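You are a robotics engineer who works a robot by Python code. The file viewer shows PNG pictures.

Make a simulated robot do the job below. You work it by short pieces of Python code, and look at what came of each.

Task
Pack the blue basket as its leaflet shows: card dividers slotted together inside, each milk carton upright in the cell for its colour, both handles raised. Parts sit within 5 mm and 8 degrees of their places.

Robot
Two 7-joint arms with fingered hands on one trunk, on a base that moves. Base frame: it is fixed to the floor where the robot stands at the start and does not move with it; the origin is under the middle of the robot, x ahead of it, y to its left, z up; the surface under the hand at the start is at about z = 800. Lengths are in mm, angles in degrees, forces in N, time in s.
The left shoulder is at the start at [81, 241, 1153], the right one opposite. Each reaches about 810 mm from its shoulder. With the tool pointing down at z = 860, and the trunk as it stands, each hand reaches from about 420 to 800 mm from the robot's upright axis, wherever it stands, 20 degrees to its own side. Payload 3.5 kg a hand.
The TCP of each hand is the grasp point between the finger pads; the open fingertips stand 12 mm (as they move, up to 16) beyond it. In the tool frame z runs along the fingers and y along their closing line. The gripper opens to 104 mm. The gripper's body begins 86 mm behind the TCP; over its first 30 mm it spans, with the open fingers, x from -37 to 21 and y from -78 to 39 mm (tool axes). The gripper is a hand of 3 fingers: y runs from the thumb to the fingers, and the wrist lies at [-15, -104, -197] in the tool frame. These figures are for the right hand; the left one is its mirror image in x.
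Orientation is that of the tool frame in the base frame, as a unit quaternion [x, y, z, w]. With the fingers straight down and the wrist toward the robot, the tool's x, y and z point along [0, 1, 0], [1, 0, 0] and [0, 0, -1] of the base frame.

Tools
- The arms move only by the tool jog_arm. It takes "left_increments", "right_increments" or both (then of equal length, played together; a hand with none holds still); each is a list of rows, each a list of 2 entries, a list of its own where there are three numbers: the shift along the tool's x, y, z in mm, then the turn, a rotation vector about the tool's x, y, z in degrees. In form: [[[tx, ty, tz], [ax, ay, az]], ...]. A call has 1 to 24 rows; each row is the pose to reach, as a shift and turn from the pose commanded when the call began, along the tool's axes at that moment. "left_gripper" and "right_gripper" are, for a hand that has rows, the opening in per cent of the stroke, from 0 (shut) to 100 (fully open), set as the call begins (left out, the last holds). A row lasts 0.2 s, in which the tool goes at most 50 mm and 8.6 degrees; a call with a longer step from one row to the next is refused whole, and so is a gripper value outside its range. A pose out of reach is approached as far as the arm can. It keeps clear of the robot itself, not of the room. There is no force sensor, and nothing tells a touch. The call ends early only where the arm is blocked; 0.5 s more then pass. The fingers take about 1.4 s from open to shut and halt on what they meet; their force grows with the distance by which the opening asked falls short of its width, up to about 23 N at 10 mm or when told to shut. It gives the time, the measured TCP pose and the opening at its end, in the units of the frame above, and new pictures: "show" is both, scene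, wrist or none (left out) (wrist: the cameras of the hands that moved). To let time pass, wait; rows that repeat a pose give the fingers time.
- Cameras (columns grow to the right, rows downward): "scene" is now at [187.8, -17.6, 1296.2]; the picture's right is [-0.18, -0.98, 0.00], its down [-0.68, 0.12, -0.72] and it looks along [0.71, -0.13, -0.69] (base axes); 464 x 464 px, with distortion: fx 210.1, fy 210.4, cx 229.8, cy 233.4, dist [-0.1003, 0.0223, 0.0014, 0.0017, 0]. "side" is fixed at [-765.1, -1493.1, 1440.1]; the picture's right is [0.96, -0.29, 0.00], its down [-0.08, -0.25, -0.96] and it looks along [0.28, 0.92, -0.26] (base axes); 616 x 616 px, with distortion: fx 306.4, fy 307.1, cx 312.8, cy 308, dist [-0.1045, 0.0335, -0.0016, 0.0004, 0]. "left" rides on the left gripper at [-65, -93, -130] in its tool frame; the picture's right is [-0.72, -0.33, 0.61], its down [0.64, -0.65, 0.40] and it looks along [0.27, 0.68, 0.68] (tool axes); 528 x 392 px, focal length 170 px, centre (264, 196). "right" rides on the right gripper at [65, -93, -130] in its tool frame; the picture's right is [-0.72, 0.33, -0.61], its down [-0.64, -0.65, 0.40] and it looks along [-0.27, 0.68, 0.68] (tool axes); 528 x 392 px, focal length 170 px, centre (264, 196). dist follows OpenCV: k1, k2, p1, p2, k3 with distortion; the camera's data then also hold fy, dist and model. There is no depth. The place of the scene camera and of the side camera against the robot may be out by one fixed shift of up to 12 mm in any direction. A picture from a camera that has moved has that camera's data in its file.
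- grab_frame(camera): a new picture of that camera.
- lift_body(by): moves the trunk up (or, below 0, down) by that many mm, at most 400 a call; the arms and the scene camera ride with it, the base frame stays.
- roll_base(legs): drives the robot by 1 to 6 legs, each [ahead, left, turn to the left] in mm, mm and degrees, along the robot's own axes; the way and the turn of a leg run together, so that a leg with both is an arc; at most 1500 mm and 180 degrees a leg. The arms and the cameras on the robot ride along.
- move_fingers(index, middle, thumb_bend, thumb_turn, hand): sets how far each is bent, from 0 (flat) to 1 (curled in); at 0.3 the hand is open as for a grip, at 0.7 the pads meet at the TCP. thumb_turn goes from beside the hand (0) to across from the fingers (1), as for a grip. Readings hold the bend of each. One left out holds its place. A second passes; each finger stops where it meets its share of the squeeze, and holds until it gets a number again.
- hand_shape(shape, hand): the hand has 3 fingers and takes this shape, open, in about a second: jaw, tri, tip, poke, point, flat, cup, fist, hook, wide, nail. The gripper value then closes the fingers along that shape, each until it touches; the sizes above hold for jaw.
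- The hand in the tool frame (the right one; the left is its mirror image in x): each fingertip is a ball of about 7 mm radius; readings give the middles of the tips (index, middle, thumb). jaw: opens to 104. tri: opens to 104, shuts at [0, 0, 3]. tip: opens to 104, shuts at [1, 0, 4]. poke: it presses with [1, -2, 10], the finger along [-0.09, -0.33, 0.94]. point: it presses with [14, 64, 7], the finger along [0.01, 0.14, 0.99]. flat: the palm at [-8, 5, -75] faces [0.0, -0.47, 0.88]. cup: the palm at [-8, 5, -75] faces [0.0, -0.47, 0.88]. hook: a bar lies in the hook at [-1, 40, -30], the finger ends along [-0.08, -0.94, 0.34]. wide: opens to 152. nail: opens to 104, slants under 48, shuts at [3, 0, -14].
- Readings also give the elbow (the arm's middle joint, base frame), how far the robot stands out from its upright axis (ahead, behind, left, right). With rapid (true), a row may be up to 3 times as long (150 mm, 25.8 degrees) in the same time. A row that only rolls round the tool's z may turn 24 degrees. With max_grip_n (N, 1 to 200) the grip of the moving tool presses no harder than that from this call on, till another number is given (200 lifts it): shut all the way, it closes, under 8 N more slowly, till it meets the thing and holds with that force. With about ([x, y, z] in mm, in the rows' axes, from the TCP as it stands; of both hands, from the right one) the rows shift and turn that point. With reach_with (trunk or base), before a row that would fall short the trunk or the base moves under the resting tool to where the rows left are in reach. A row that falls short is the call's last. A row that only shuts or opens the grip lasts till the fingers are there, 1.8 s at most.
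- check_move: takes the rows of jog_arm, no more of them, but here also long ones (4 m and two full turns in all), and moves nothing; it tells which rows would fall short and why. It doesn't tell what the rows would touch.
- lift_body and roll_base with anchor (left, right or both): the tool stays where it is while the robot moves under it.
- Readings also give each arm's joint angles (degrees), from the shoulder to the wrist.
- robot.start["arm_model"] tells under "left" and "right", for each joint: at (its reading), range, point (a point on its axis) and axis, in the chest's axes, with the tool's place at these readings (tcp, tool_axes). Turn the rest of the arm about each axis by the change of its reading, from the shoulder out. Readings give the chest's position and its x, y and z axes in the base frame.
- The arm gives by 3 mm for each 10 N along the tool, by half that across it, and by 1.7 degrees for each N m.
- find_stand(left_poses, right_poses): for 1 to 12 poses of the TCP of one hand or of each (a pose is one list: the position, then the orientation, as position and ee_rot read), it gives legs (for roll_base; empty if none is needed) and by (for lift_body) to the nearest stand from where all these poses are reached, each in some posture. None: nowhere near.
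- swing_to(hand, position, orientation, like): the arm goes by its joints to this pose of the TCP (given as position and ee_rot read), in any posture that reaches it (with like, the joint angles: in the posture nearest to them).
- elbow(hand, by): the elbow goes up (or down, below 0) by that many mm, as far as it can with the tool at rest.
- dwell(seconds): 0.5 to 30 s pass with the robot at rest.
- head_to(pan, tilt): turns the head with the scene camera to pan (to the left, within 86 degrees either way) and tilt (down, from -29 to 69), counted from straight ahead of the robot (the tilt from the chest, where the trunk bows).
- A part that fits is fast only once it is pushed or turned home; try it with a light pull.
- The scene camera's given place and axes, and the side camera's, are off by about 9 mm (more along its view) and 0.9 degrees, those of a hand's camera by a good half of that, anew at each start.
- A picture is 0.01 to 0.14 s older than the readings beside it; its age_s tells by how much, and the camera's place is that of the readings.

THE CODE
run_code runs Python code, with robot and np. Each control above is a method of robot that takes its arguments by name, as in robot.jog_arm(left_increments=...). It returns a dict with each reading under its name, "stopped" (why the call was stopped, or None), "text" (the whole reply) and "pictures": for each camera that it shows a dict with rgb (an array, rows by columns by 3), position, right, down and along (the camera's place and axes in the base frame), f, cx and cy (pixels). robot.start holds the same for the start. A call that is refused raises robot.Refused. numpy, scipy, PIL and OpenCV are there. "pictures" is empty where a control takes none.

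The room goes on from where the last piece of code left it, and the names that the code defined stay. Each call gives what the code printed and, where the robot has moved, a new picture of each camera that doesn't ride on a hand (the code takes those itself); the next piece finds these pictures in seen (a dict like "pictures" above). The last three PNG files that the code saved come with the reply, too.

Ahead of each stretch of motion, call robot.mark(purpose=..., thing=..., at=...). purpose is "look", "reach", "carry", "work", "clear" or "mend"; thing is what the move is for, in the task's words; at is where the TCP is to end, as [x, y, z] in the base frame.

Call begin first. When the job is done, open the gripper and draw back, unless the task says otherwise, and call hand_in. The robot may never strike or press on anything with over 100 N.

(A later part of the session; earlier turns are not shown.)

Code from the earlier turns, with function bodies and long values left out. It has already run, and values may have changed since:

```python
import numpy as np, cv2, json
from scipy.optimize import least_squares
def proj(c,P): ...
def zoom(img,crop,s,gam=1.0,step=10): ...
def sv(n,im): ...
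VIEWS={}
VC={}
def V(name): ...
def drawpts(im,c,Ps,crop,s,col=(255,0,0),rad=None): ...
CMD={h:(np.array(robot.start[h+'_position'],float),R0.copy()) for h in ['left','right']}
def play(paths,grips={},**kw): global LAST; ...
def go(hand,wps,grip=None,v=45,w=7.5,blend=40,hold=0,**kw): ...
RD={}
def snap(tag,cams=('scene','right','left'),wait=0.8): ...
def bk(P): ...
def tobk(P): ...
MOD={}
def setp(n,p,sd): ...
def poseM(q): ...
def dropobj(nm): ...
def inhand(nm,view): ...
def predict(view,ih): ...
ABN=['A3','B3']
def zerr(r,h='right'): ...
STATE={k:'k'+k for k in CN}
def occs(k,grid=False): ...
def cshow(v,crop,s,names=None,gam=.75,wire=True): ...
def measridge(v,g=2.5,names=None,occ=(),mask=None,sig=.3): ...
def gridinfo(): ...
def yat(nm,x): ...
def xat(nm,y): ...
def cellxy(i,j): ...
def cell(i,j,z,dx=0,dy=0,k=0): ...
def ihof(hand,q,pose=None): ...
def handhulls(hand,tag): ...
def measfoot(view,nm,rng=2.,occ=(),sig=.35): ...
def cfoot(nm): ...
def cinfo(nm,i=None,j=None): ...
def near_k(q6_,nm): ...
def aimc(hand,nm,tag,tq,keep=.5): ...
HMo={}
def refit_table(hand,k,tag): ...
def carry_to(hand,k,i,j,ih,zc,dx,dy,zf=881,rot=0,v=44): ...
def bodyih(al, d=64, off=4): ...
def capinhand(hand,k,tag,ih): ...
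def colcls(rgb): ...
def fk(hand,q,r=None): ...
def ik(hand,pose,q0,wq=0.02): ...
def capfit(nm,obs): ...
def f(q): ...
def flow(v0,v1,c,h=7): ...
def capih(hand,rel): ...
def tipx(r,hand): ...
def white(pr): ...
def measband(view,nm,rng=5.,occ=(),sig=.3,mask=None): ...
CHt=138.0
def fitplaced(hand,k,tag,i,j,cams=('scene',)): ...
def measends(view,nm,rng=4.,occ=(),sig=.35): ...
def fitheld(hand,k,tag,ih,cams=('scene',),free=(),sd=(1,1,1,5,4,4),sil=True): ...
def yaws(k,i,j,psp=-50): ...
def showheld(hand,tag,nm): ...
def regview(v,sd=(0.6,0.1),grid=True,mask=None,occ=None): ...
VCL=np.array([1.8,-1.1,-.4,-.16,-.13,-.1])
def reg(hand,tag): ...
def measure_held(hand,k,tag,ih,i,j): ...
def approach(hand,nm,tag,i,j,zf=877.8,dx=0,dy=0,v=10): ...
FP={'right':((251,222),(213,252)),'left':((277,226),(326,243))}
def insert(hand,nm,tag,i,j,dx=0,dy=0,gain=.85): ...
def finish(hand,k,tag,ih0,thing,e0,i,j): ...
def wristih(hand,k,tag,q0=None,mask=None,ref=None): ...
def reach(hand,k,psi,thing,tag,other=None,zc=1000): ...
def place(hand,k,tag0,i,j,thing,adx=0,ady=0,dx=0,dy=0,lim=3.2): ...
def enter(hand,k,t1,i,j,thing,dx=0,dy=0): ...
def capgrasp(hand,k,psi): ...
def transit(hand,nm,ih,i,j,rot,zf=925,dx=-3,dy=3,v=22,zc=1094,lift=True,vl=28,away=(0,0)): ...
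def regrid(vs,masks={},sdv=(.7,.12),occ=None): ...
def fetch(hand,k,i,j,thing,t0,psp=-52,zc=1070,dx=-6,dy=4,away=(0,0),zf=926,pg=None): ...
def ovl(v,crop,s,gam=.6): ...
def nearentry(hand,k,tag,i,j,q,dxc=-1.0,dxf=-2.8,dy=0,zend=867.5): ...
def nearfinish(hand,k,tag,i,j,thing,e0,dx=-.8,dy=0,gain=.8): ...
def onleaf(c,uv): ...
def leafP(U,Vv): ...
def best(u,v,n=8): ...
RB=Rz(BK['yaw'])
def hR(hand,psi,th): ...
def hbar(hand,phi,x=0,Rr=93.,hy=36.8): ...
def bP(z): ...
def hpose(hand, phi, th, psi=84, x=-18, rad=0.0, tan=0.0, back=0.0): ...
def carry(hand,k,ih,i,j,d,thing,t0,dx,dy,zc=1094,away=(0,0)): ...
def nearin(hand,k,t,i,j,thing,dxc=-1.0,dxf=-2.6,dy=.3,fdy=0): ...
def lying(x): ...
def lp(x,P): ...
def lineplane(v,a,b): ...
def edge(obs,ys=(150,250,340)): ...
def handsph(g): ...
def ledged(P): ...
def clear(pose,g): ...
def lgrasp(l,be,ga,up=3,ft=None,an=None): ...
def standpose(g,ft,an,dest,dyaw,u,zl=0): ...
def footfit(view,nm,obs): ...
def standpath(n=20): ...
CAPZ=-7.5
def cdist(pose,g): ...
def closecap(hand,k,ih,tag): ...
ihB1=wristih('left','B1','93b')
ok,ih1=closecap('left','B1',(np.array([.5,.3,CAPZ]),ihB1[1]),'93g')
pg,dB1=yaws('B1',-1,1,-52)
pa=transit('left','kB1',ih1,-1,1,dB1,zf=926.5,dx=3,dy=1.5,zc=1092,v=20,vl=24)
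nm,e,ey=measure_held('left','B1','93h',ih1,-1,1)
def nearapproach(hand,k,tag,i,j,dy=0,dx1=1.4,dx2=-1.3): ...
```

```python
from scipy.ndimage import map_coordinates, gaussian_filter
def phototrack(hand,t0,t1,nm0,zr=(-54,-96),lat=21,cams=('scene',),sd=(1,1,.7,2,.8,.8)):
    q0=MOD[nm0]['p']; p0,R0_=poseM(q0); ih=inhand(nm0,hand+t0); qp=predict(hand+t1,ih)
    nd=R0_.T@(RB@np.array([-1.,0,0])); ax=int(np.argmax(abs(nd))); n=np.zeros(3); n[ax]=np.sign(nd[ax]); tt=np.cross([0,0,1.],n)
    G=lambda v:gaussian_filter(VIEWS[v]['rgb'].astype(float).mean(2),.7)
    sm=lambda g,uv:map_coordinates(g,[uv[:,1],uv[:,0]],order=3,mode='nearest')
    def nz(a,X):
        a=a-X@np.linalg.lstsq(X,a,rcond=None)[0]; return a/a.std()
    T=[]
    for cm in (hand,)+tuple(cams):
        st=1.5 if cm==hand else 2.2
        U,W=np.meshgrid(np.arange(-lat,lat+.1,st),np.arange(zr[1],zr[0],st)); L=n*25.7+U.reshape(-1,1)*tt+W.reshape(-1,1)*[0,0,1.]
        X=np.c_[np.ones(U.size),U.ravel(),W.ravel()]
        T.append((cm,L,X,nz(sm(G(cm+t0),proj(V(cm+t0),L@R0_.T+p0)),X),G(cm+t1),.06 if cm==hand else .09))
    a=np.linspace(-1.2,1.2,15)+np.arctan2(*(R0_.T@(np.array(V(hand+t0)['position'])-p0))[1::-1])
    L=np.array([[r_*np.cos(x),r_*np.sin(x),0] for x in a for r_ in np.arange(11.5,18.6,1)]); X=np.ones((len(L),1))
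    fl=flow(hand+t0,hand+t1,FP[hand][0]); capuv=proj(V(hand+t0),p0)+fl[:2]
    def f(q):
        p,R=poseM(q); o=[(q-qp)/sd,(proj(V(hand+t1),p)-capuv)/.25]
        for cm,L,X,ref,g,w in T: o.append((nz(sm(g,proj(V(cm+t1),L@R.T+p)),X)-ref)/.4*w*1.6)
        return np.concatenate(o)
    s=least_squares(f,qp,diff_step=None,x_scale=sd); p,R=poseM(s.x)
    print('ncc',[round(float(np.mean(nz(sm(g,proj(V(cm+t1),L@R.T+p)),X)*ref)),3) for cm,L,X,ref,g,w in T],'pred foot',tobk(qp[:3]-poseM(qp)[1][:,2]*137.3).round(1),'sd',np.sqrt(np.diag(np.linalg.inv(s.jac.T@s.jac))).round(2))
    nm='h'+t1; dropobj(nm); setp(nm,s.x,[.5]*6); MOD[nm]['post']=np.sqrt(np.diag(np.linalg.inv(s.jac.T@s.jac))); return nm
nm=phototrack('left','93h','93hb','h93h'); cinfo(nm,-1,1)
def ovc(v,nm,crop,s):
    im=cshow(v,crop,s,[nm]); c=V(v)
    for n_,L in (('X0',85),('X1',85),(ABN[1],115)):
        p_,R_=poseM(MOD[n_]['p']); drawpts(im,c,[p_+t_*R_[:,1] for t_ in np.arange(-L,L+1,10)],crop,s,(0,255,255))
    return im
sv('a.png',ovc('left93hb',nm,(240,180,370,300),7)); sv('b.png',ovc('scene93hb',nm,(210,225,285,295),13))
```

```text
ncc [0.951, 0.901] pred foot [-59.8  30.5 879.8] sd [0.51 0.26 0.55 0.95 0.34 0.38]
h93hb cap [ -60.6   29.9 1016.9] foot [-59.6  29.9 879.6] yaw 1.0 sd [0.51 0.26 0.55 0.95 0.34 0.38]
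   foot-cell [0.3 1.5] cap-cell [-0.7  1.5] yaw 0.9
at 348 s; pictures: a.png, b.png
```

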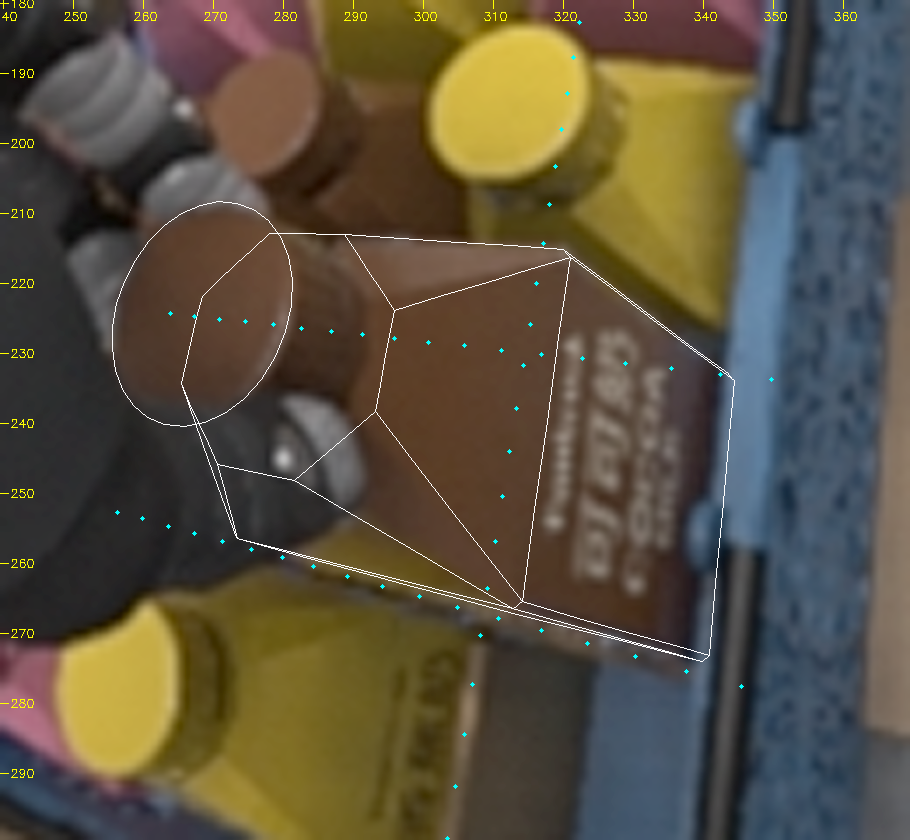

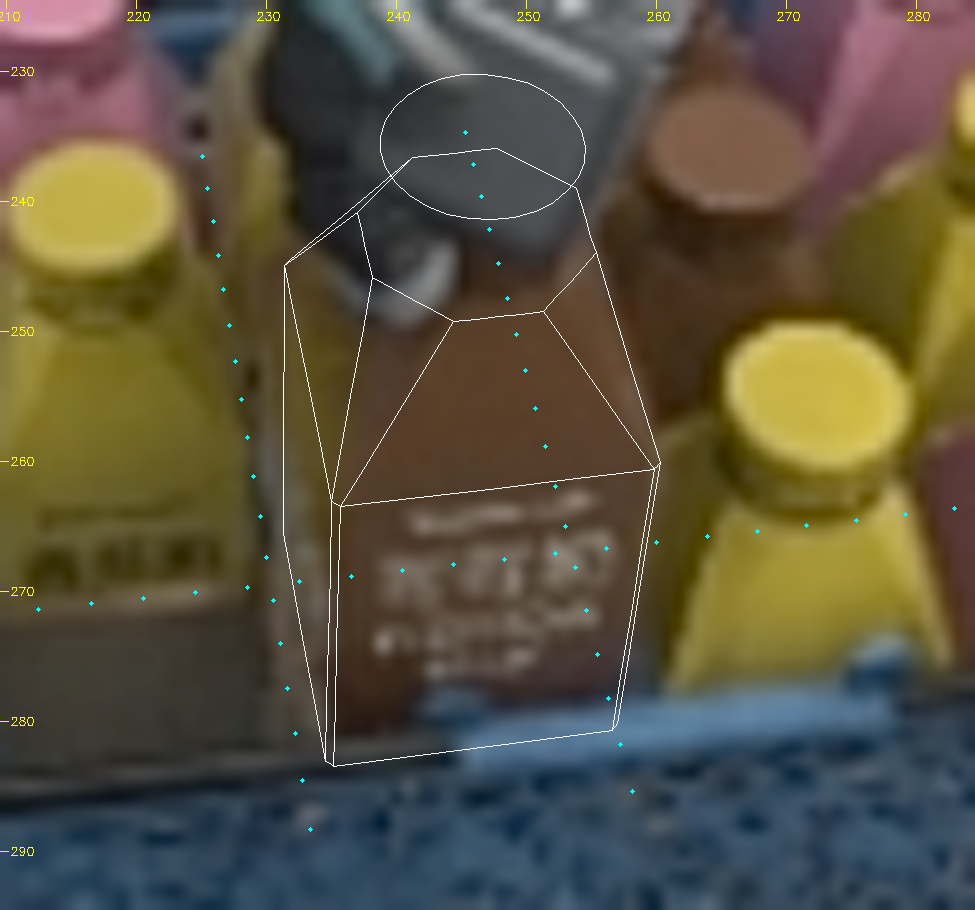

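```python
def nearin(hand,k,t,i,j,thing,dxc=-1.0,dxf=-2.6,dy=.3,fdy=0,ref=None):
    e0=zerr(RD[t],hand); ih=inhand('h'+t,hand+t)
    e=nearentry(hand,k,t,i,j,MOD['h'+t]['p'],dxc=dxc,dxf=dxf,dy=dy,zend=866.3); t2=t+'i'
    if hand=='left': VC[hand+t2]=VCL.copy()
    setp('h'+t2,predict(hand+t2,ih),[1]*6); STATE[k]='h'+t2; reg(hand,t2)
    nm=phototrack(hand,t,t2,'h'+t,zr=(-54,-80),cams=()); cinfo(nm,i,j); sv('a.png',ovc(hand+t2,nm,(240,180,370,300),7))
    if cfoot(nm)[2]>869 or (e-e0>2.2 and e>.6): print('HOLD'); return False
    return nearfinish(hand,k,t2,i,j,thing,e,dx=-.7,dy=fdy,gain=.7)
STATE['B1']='h93hb'
ok=nearin('left','B1','93hb',-1,1,'brown milk carton',dy=.3,fdy=.3); print(ok)
```

```text
shift [-0.5 -1.2 -0. ] foot tgt [-62.5  28.7 878.9]
left pos [ 452.4 -104.9  993.2] err [-0.  -0.9 -1.8] [ 0.19 -0.13 -0.2 ] yaw -50.49 gap 19.7 tips [[-5.8, 19.1, 3.8], [11.5, 15.2, 4.2], [-1.1, -20.9, 2.9]] 
   q [107.3, 9.8, -90.9, 103.5, 68.3, -63.1, 50.0] elbow [381.3, 263.4, 1193.0]
t 349.1 stopped None chest [61.5, -0.6, 1158.3] base [3.6, -0.2, -0.0]
zerr 0.9 -> -1.8 flow [array([-0.05, -0.05,  1.  ]), array([ 0.07, -0.17,  0.96])]
left93hbi VC [ 1.64 -0.21 -1.26 -0.23 -0.15 -0.07] leaf 15 0.11 ridge res [0.0, -0.02]
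scene93hbi VC [ 0.02  0.12 -0.18 -0.01  0.    0.  ] leaf 20 0.04 ridge res [-0.03]
ncc [0.987] pred foot [-62.2  27.3 866. ] sd [0.51 0.26 0.57 1.16 0.43 0.5 ]
h93hbi cap [ -60.8   26.7 1003.4] foot [-62.4  27.  866.1] yaw 0.1 sd [0.51 0.26 0.57 1.16 0.43 0.5 ]
   foot-cell [-2.5 -1.4] cap-cell [-0.9 -1.7] yaw 0.0
left pos [ 452.1 -103.9  942.4] err [-0.6 -1.3 -1.5] [ 0.29  0.33 -0.18] yaw -50.49 gap 19.7 tips [[-5.8, 19.1, 3.8], [11.5, 15.2, 4.2], [0.2, -19.7, 2.8]] 
   q [102.0, 10.0, -95.6, 104.4, 60.4, -59.8, 53.1] elbow [382.6, 264.1, 1166.3]
t 350.8 stopped None chest [60.8, 1.0, 1158.2] base [3.6, -0.2, -0.0]
left pos [ 452.1 -103.9  942.3] err [-0.6 -1.3 -1.6] [ 0.29  0.33 -0.18] yaw -50.49 gap 42.5 tips [[-6.2, 29.1, 3.4], [10.8, 29.0, 3.9], [-0.1, -29.6, 3.4]] 
   q [102.0, 10.0, -95.6, 104.3, 60.4, -59.8, 53.1] elbow [380.3, 262.7, 1163.1]
t 352.2 stopped None chest [60.5, 1.1, 1158.2] base [3.6, -0.2, -0.0]
fB1 cap [-64.2  29.1 951.6] foot [-64.2  29.3 814.3] yaw 1.5 sd [0.37 0.17 0.29 0.87 0.2  0.19]
   foot-cell [-4.4  0.9] cap-cell [-4.3  0.7] yaw 1.5
True
at 352 s; pictures: scene, side, a.png, b.png
```

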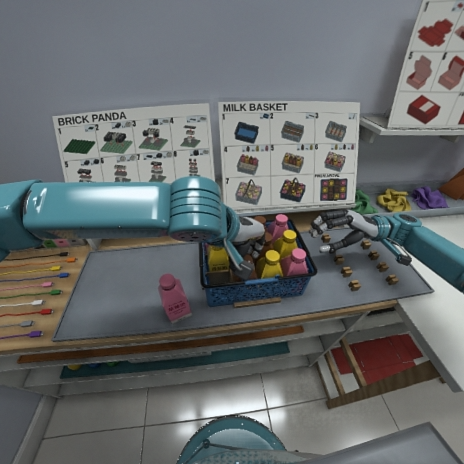

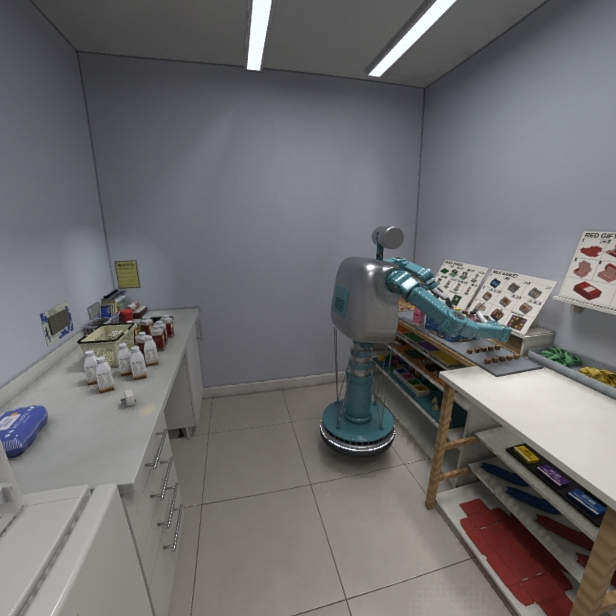

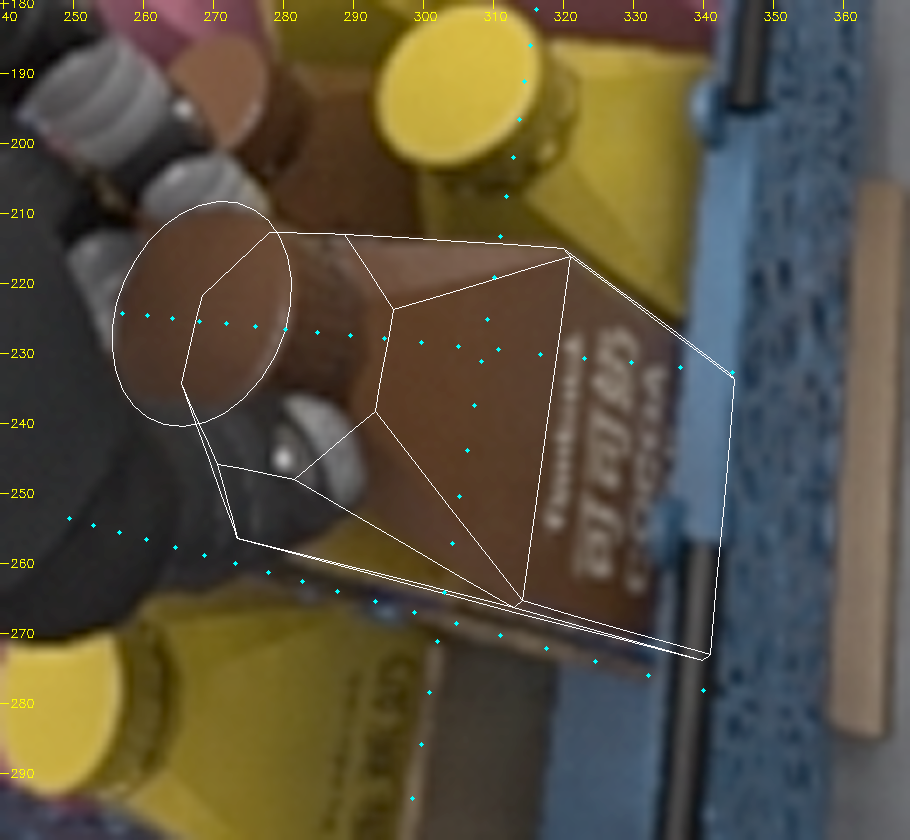

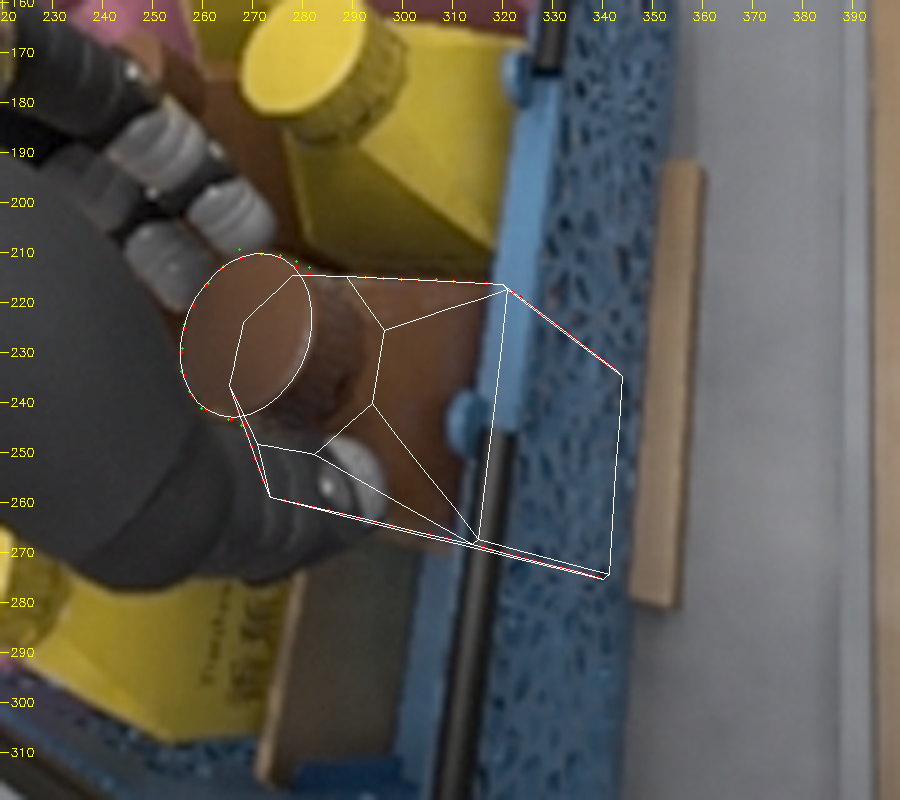

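```python
CAPZ=-7.7; CAPX=-0.3
pg,dP2=yaws('P2',-1,0,-52); print(pg,dP2)
ihP2=reach('left','P2',pg,'pink milk carton','94',zc=990)
```

```text
-32.87668100458927 -19.123318995410727
left pos [429.9  63.  937.2] err [-0.  -1.3 -1.6] [0.2  0.11 0.01] yaw -32.87 gap 45.9 tips [[-6.0, 30.1, 4.1], [12.5, 30.5, 4.5], [0.3, -30.7, 3.4]] 
   q [101.2, 39.7, -96.3, 131.4, 53.6, -67.9, 67.0] elbow [328.0, 410.0, 1160.0]
t 354.9 stopped None chest [60.5, -0.7, 1159.5] base [3.6, -0.2, -0.0]
w94 60 [430.8  63.8 945.6  16.2  -0.   -0. ] [0.33 0.16 0.47 0.68] in hand [ 0.7  0.4 -7.7]
at 355 s; pictures: scene, side, a.png
```

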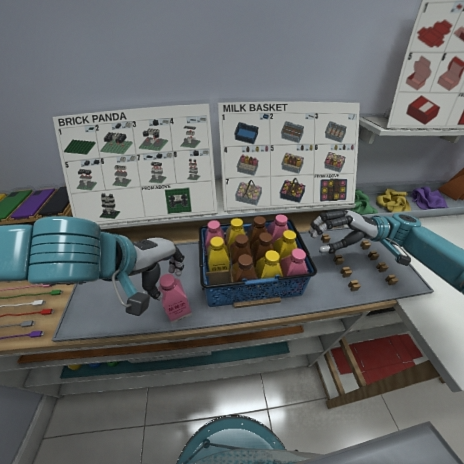

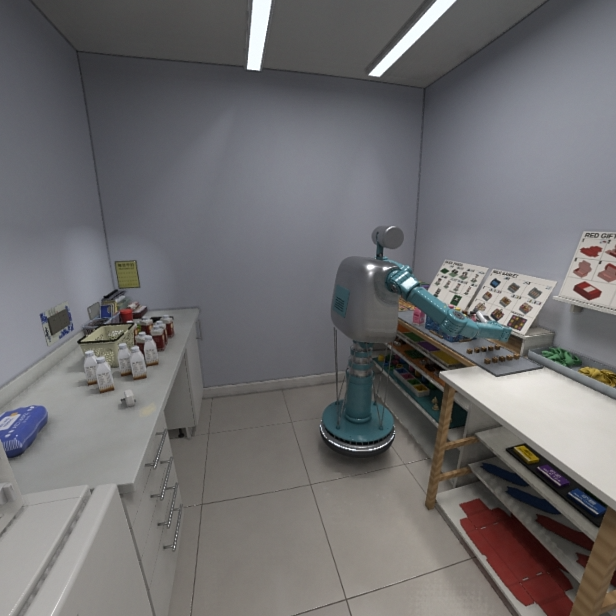

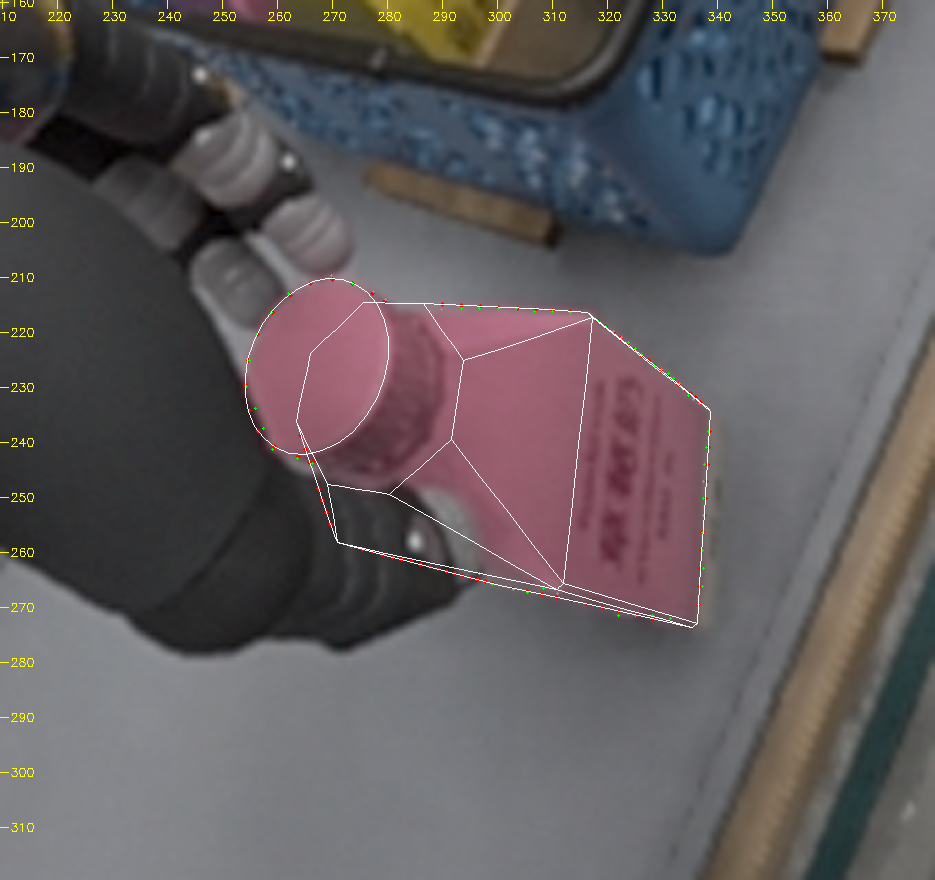

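```python
regview('scene94',occ=occs(None)+handhulls('left','94'))
robot.mark(purpose='reach',thing='pink milk carton',at=CMD['left'][0].round().tolist())
ok,ih1=closecap('left','P2',ihP2,'94g')
if ok:
    MOD['kP2']['p'][:4]=MOD['w94g']['p'][:4]; pg,dP2=yaws('P2',-1,0,-52)
    robot.mark(purpose='carry',thing='pink milk carton',at=np.r_[cell(-1,0,0)[:2],944].round().tolist())
    p,R=CMD['left']; pre_=[(p+[0,0,z],R) for z in (2,5.5,11)]
    keep=CMD['left']; CMD['left']=pre_[-1]
    pa=transit('left','kP2',ih1,-1,0,dP2,zf=927,dx=4,dy=2,zc=1066,v=20,vl=25,away=(6,0)); CMD['left']=keep
    print(len(pa)); play({'left':pre_+pa})
    nm,e,ey=measure_held('left','P2','94h',ih1,-1,0); print([flow('left94g','left94h',c_) for c_ in FP['left']])
    sv('b.png',showheld('left','94h',nm))
```

```text
scene94 VC [ 0.03  0.05 -0.07 -0.01  0.01  0.02] leaf 32 0.03 ridge res []
left pos [430.   62.8 937.2] err [ 0.1 -1.5 -1.6] [ 0.16 -0.05 -0.05] yaw -32.93 gap 22.3 tips [[-6.2, 18.7, 3.4], [10.2, 17.1, 3.7], [-0.7, -20.1, 2.7]] 
   q [101.1, 39.7, -96.3, 131.5, 53.5, -67.9, 67.0] elbow [328.0, 410.0, 1160.0]
t 356.5 stopped None chest [60.5, -0.7, 1159.4] base [3.6, -0.2, -0.0]
w94g 51 [430.2  63.2 945.5  14.9  -0.   -0. ] [0.32 0.15 0.58 0.5 ] in hand [ 0.   0.2 -7.6]
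tips (array([ 0.2, -0.2]), np.float64(19.9)) ok True
15
left pos [ 458.7  -42.9 1058. ] err [-0.5  0.2  0.6] [ 0.21  0.25 -0.03] yaw -51.21 gap 19.9 tips [[-7.4, 18.6, 3.5], [10.8, 16.5, 3.4], [-0.3, -19.8, 3.5]] 
   q [112.9, 20.9, -85.5, 106.8, 81.9, -65.8, 39.8] elbow [366.4, 319.0, 1220.9]
t 360.5 stopped None chest [61.7, 0.7, 1157.0] base [3.6, -0.2, -0.0]
left94h VC [ 0.54  0.48 -0.28 -0.1  -0.03 -0.05] leaf 17 0.08 ridge res []
scene94h VC [ 0.02  0.05 -0.08 -0.01  0.    0.01] leaf 22 0.03 ridge res []
bands [1, 1, 2, 2] [('l', ('band', 1), 9, 0.02), ('s', ('band', 1), 9, -0.13), ('l', ('end', 0), 3, -0.27), ('l', ('end', 1), 3, -0.79), ('s', ('end', 0), 3, -0.43), ('s', ('end', 1), 3, -0.42), ('l', ('c',), 43, -0.02), ('s', ('c',), 54, -0.24)]
h94h cap [ -57.3   89.5 1065.6] foot [-61.2  91.1 928.3] yaw 1.8 sd [0.69 0.4  0.56 0.46 0.3  0.25]
   foot-cell [-0.9  3.3] cap-cell [3.  1.7] yaw 1.7
[array([ 0.63, -1.08,  0.99]), array([ 2.01, -0.07,  0.95])]
at 360 s; pictures: scene, side, b.png
```

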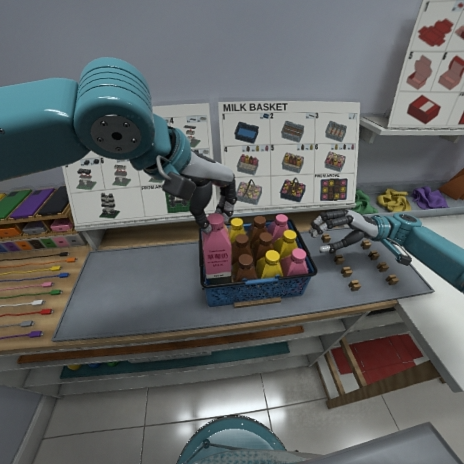

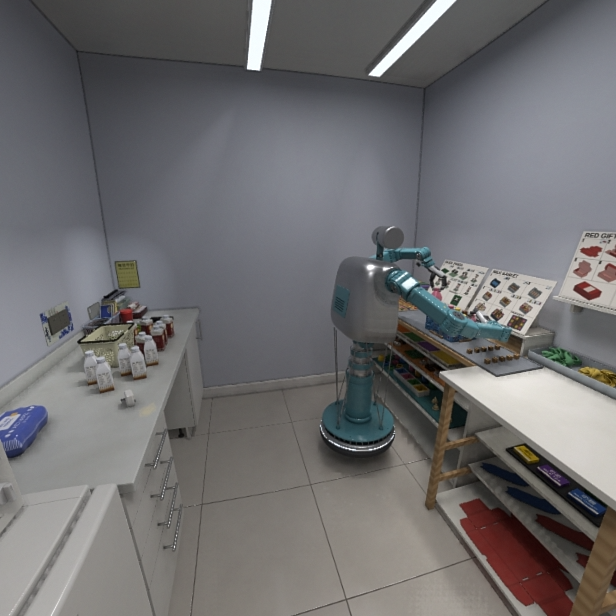

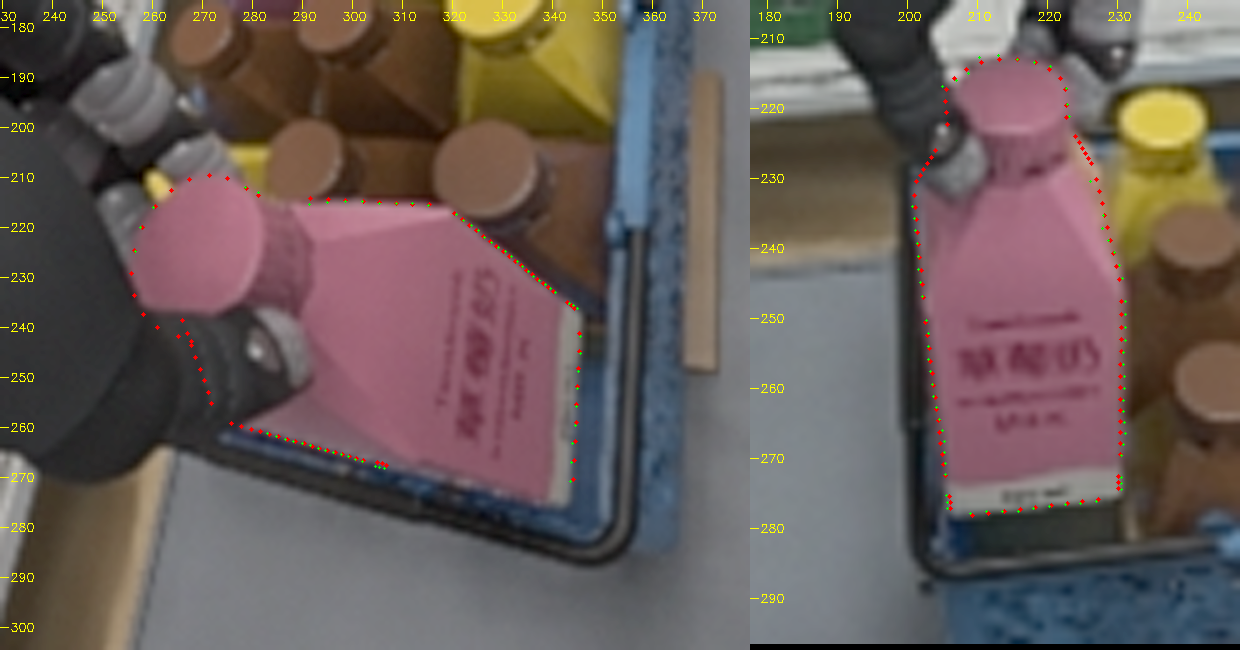

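```python
def ovg(v,crop,s,gam=.6):
    c=V(v); im=zoom(c['rgb'],crop,s,gam)
    for n_,L in (('X0',85),('X1',85),(ABN[1],115)):
        p_,R_=poseM(MOD[n_]['p']); drawpts(im,c,[p_+t_*R_[:,1] for t_ in np.arange(-L,L+1,8)],crop,s)
    drawpts(im,c,[bk([-87.75,y_,909.5]) for y_ in np.arange(-120,121,8)],crop,s,(0,255,0))
    drawpts(im,c,[bk([x_,120.8,909.5]) for x_ in np.arange(-87.75,60,8)],crop,s,(0,255,0))
    return im
sv('a.png',np.vstack([ovg('scene94',(195,255,275,310),13),ovg('scene86',(195,255,275,310),13)]))
VC['left94']=VCL.copy(); regview('left94',sd=(1.5,.25),mask=HMo['left'],grid=False)
sv('b.png',ovg('left94',(250,100,370,210),8))
sv('c.png',ovg('left94h',(310,190,380,300),9))
```

```text
left94 VC [-0.04  1.15 -0.96  0.16 -0.1  -0.08] leaf 9 0.08 ridge res []
at 360 s; pictures: a.png, b.png, c.png
```

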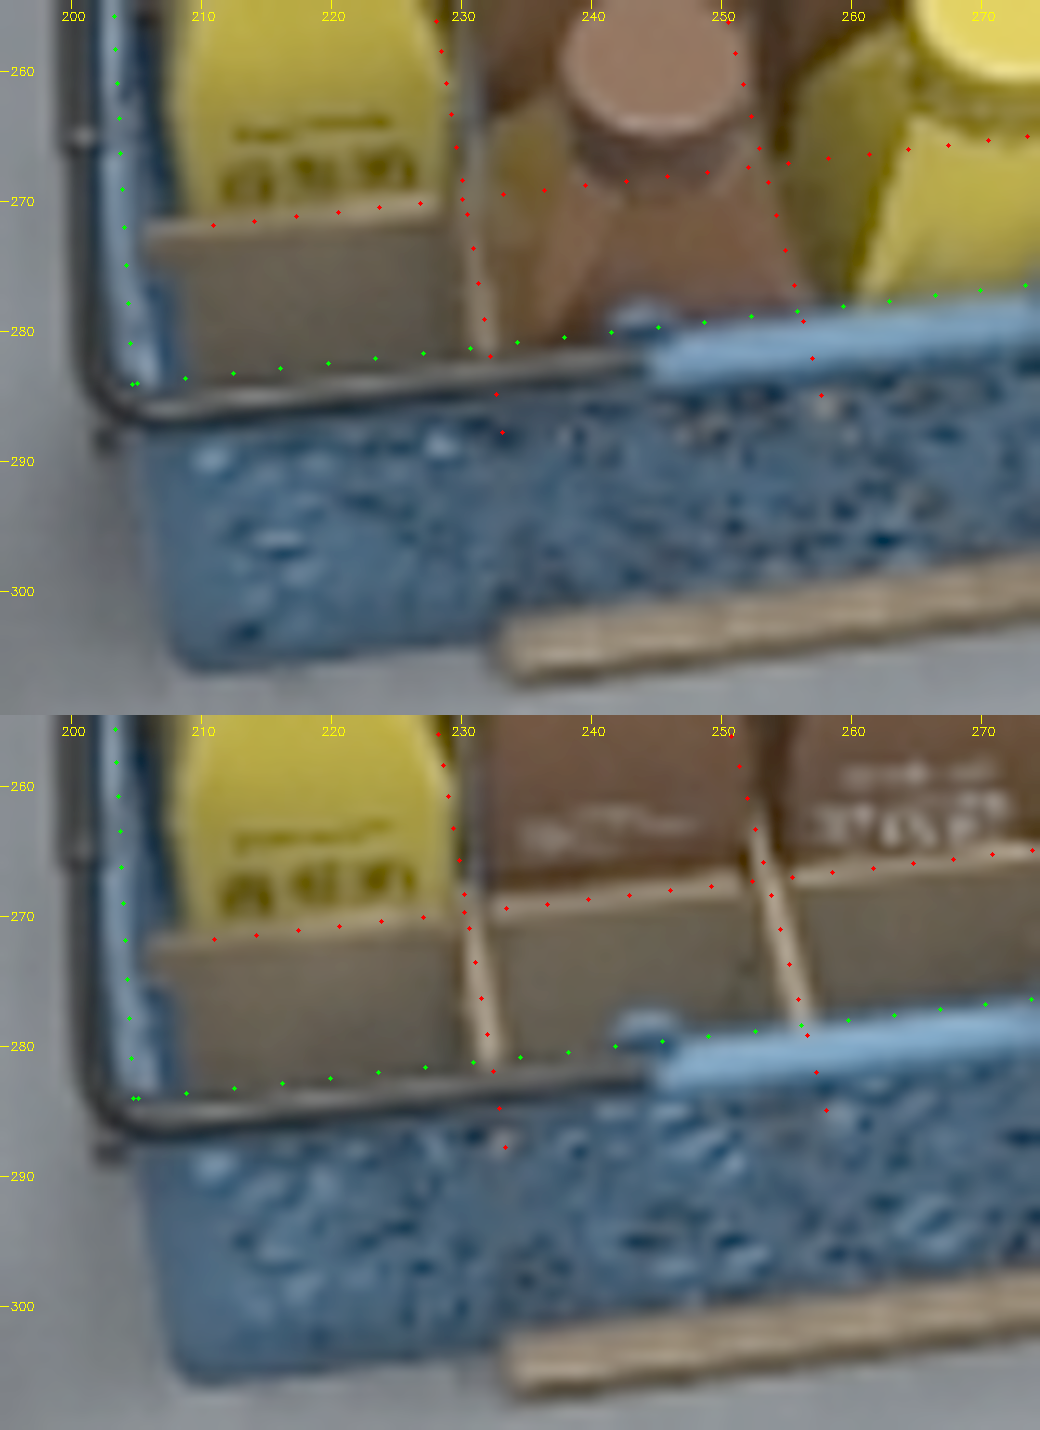

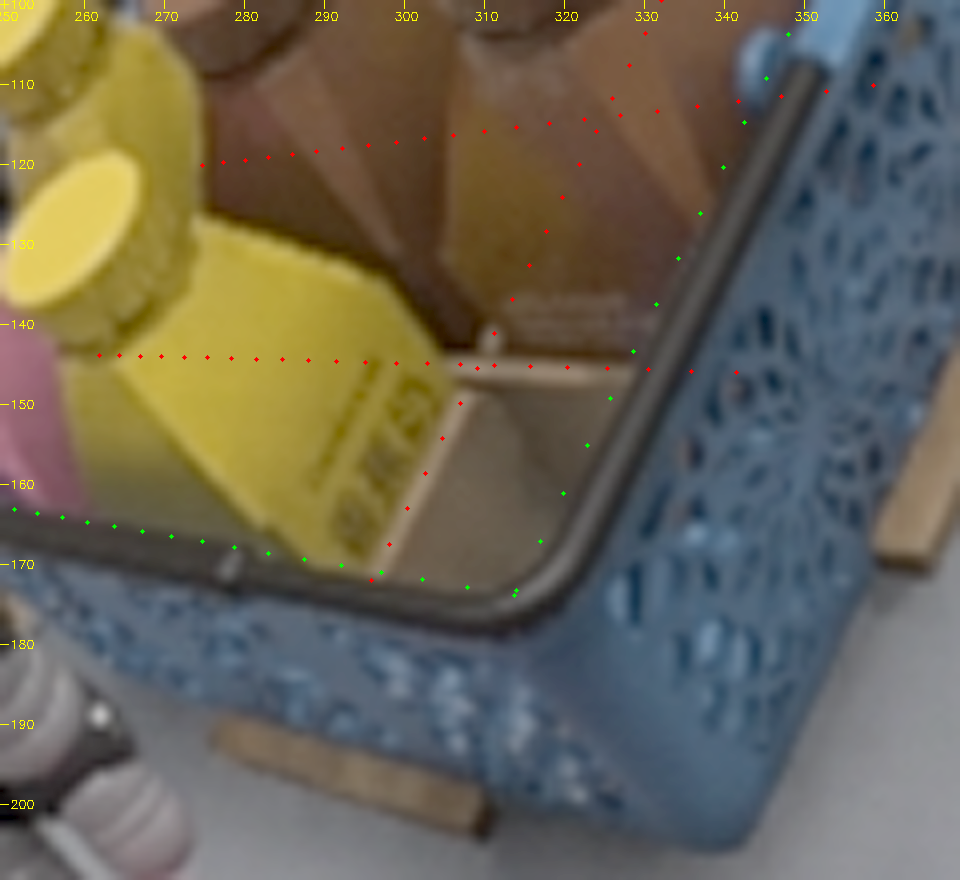

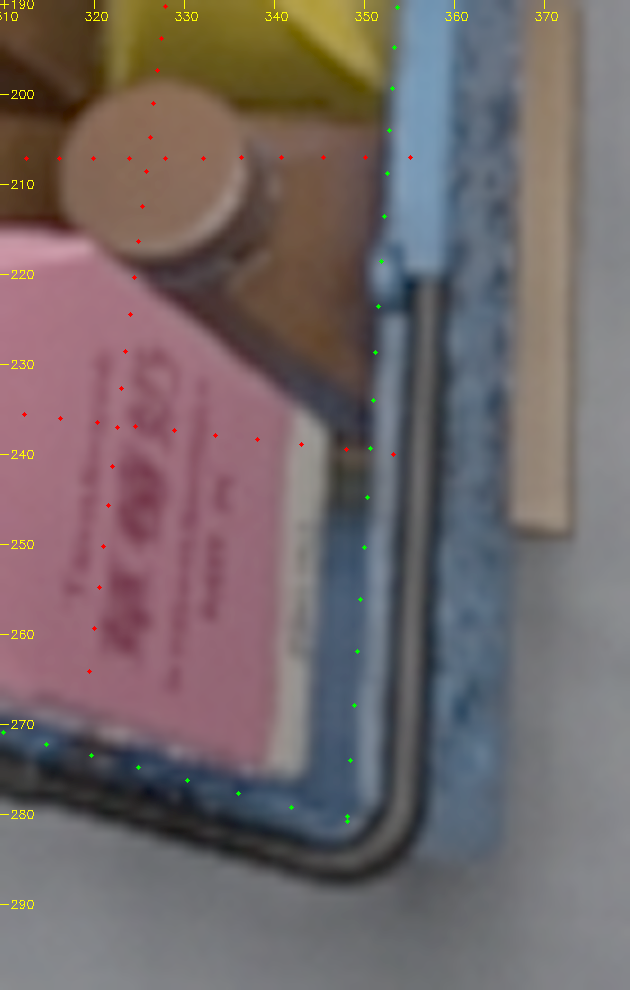

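```python
t=nearapproach('left','P2','94h',-1,0,dy=1.0,dx1=1.4,dx2=-1.3); qe=MOD['h'+t]['p'].copy()
nm=phototrack('left','94h',t,'h94h'); cinfo(nm,-1,0); STATE['P2']=nm
sv('a.png',ovc('left'+t,nm,(240,180,370,300),7)); sv('b.png',ovc('scene'+t,nm,(190,225,260,295),13))
```

```text
left pos [ 456.6  -43.3 1008. ] err [ 1.5  0.2 -0.2] [ 0.2  -0.19  0.11] yaw -52.82 gap 19.9 tips [[-5.3, 19.3, 3.7], [11.9, 16.9, 2.8], [0.6, -19.4, 3.8]] 
   q [108.7, 22.3, -89.9, 111.7, 72.9, -60.8, 43.1] elbow [367.7, 328.1, 1196.4]
t 362.5 stopped None chest [62.2, -0.4, 1156.0] base [3.6, -0.2, -0.0]
flow [array([-0.8 ,  0.51,  0.99]), array([-0.51,  0.11,  0.88])]
left94hb VC [ 0.24 -0.69 -0.85 -0.02 -0.17  0.06] leaf 15 0.1 ridge res []
scene94hb VC [ 0.02  0.06 -0.   -0.02  0.01  0.01] leaf 21 0.03 ridge res []
bands [0, 0, 1, 0] [('l', ('end', 1), 3, -0.48), ('l', ('c',), 39, 0.02), ('s', ('c',), 48, -0.03)]
h94hb cap [ -59.9   89.3 1015.1] foot [-58.5  90.1 877.8] yaw 1.6 sd [0.67 0.42 0.65 0.66 0.61 0.33]
   foot-cell [1.8 2.4] cap-cell [0.3 1.6] yaw 1.6
ncc [0.943, 0.871] pred foot [-59.5  89.6 877.9] sd [0.5  0.27 0.54 1.   0.33 0.43]
h94hb cap [ -59.9   90.  1015.4] foot [-59.2  90.  878.1] yaw 0.6 sd [0.5  0.27 0.54 1.   0.33 0.43]
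   foot-cell [1.1 2.3] cap-cell [0.4 2.2] yaw 0.5
at 362 s; pictures: scene, side, a.png, b.png
```

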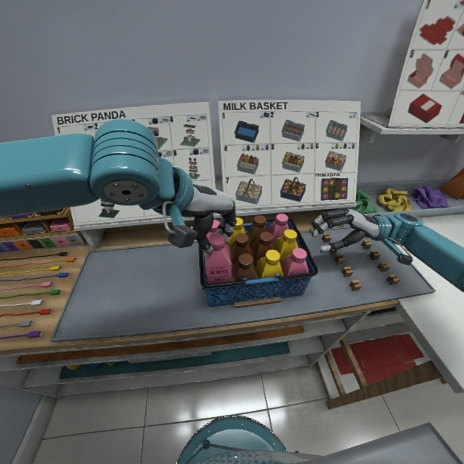

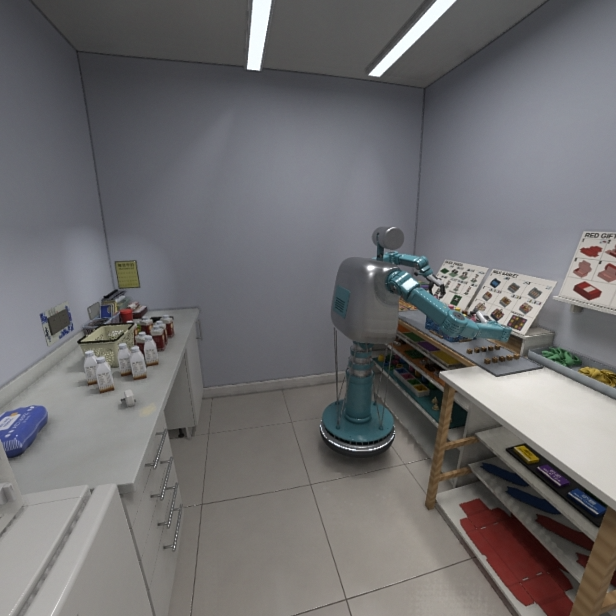

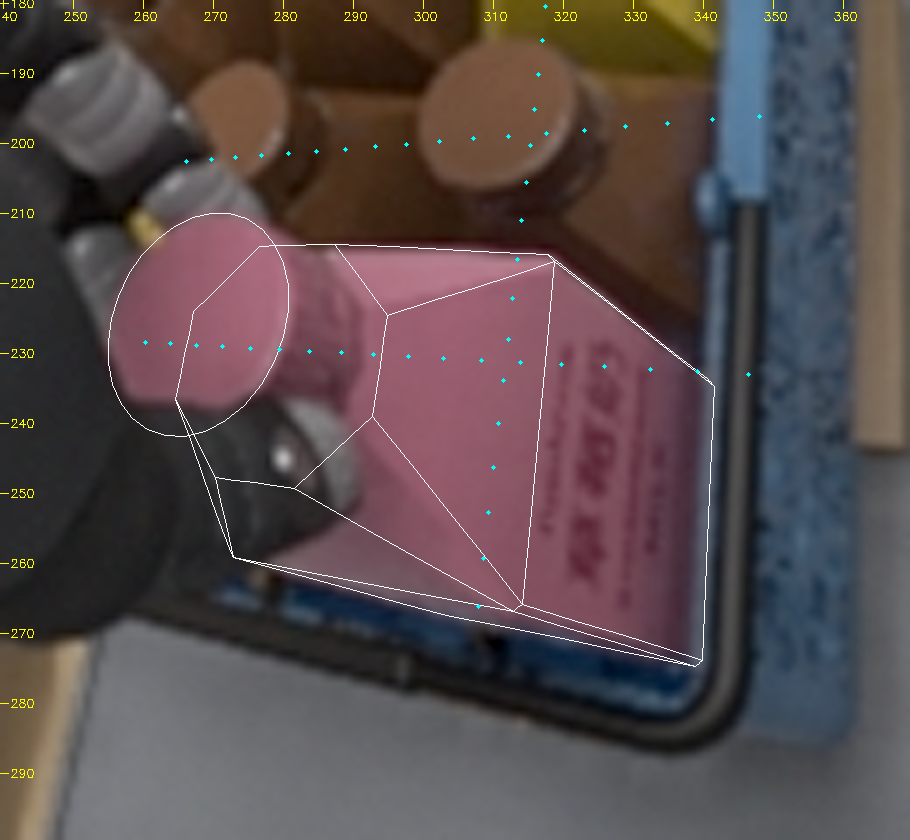

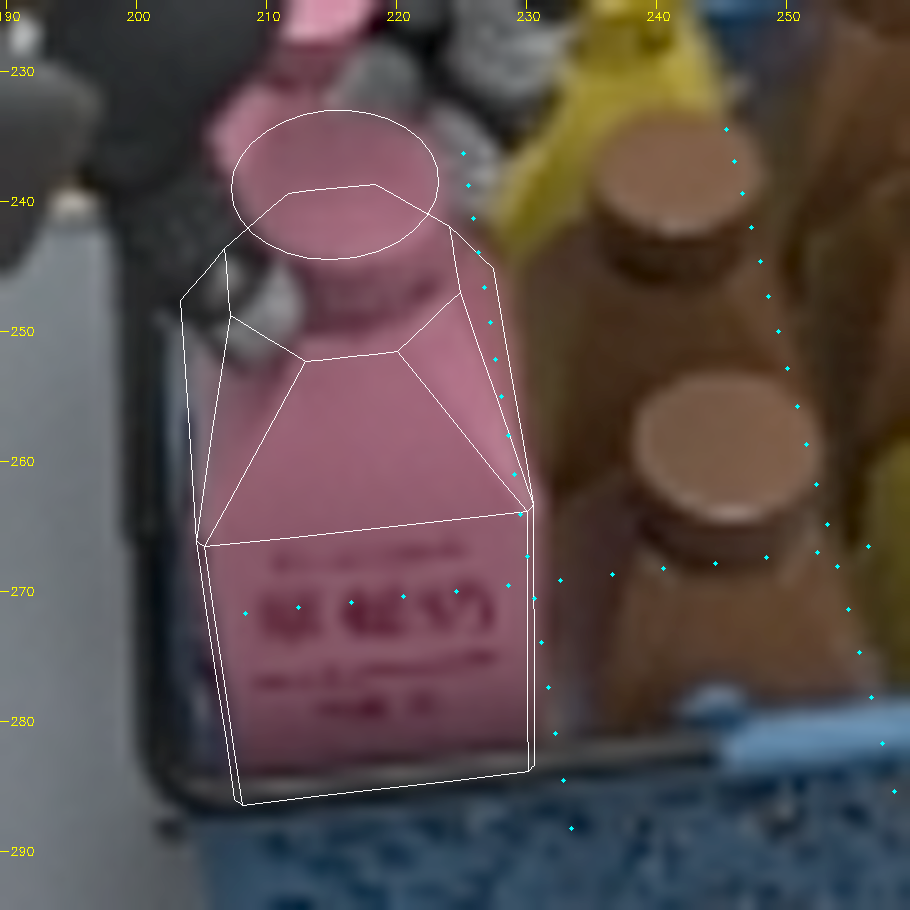

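```python
MOD['h94hb']['p'][:]=MOD['h94hb']['p']*.6+qe*.4
ok=nearin('left','P2','94hb',-1,0,'pink milk carton',dxc=-.9,dxf=-2.6,dy=1.2,fdy=1.0); print(ok)
```

```text
shift [-1.5 -0.7  0. ] foot tgt [-62.8  88.9 877.3]
left pos [453.9 -44.7 996.9] err [ 0.2 -0.5 -0.3] [ 0.04  0.16 -0.06] yaw -53.89 gap 20.2 tips [[-5.3, 19.3, 3.7], [12.1, 17.0, 3.8], [0.9, -18.4, 3.5]] 
   q [107.1, 22.5, -90.2, 111.1, 73.5, -59.7, 41.4] elbow [368.8, 327.9, 1189.7]
t 363.8 stopped None chest [62.2, -0.4, 1156.0] base [3.6, -0.2, -0.0]
zerr -0.2 -> -0.3 flow [array([-0.51,  0.56,  0.99]), array([-1.51,  2.37,  0.89])]
left94hbi VC [ 1.11  0.53 -1.04 -0.1  -0.03 -0.02] leaf 15 0.09 ridge res []
scene94hbi VC [ 0.    0.06 -0.08 -0.01  0.    0.01] leaf 23 0.03 ridge res []
ncc [0.975] pred foot [-64.4  88.4 867.6] sd [0.5  0.28 0.58 1.21 0.42 0.52]
h94hbi cap [ -61.3   89.2 1004.8] foot [-61.9  90.7 867.5] yaw -2.4 sd [0.5  0.28 0.58 1.21 0.42 0.52]
   foot-cell [-1.6  3. ] cap-cell [-1.1  1.4] yaw -2.4
left pos [455.9 -44.4 944.1] err [1.9 0.2 0.6] [-0.05  0.15 -0.16] yaw -52.29 gap 20.3 tips [[-7.3, 18.1, 4.3], [11.3, 15.6, 5.7], [1.9, -19.6, 3.1]] 
   q [101.7, 22.2, -94.6, 112.0, 63.7, -56.6, 46.6] elbow [371.7, 328.8, 1158.3]
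t 365.6 stopped None chest [62.3, -0.4, 1155.8] base [3.6, -0.2, -0.0]
left pos [453.7 -45.7 944.1] err [-0.3 -1.1  0.6] [-0.09  0.25 -0.16] yaw -52.29 gap 41.8 tips [[-6.0, 29.5, 4.3], [10.9, 28.4, 3.0], [-0.1, -30.0, 3.1]] 
   q [101.8, 22.2, -94.6, 112.0, 64.0, -56.6, 46.5] elbow [370.3, 328.7, 1161.7]
t 366.9 stopped None chest [62.0, -0.4, 1155.8] base [3.6, -0.2, -0.0]
fP2 cap [-63.6  86.1 951.5] foot [-63.5  86.2 814.2] yaw -3.2 sd [0.31 0.16 0.27 0.94 0.2  0.19]
   foot-cell [-3.3 -1.5] cap-cell [-3.3 -1.7] yaw -3.3
True
at 367 s; pictures: scene, side, a.png, b.png
```

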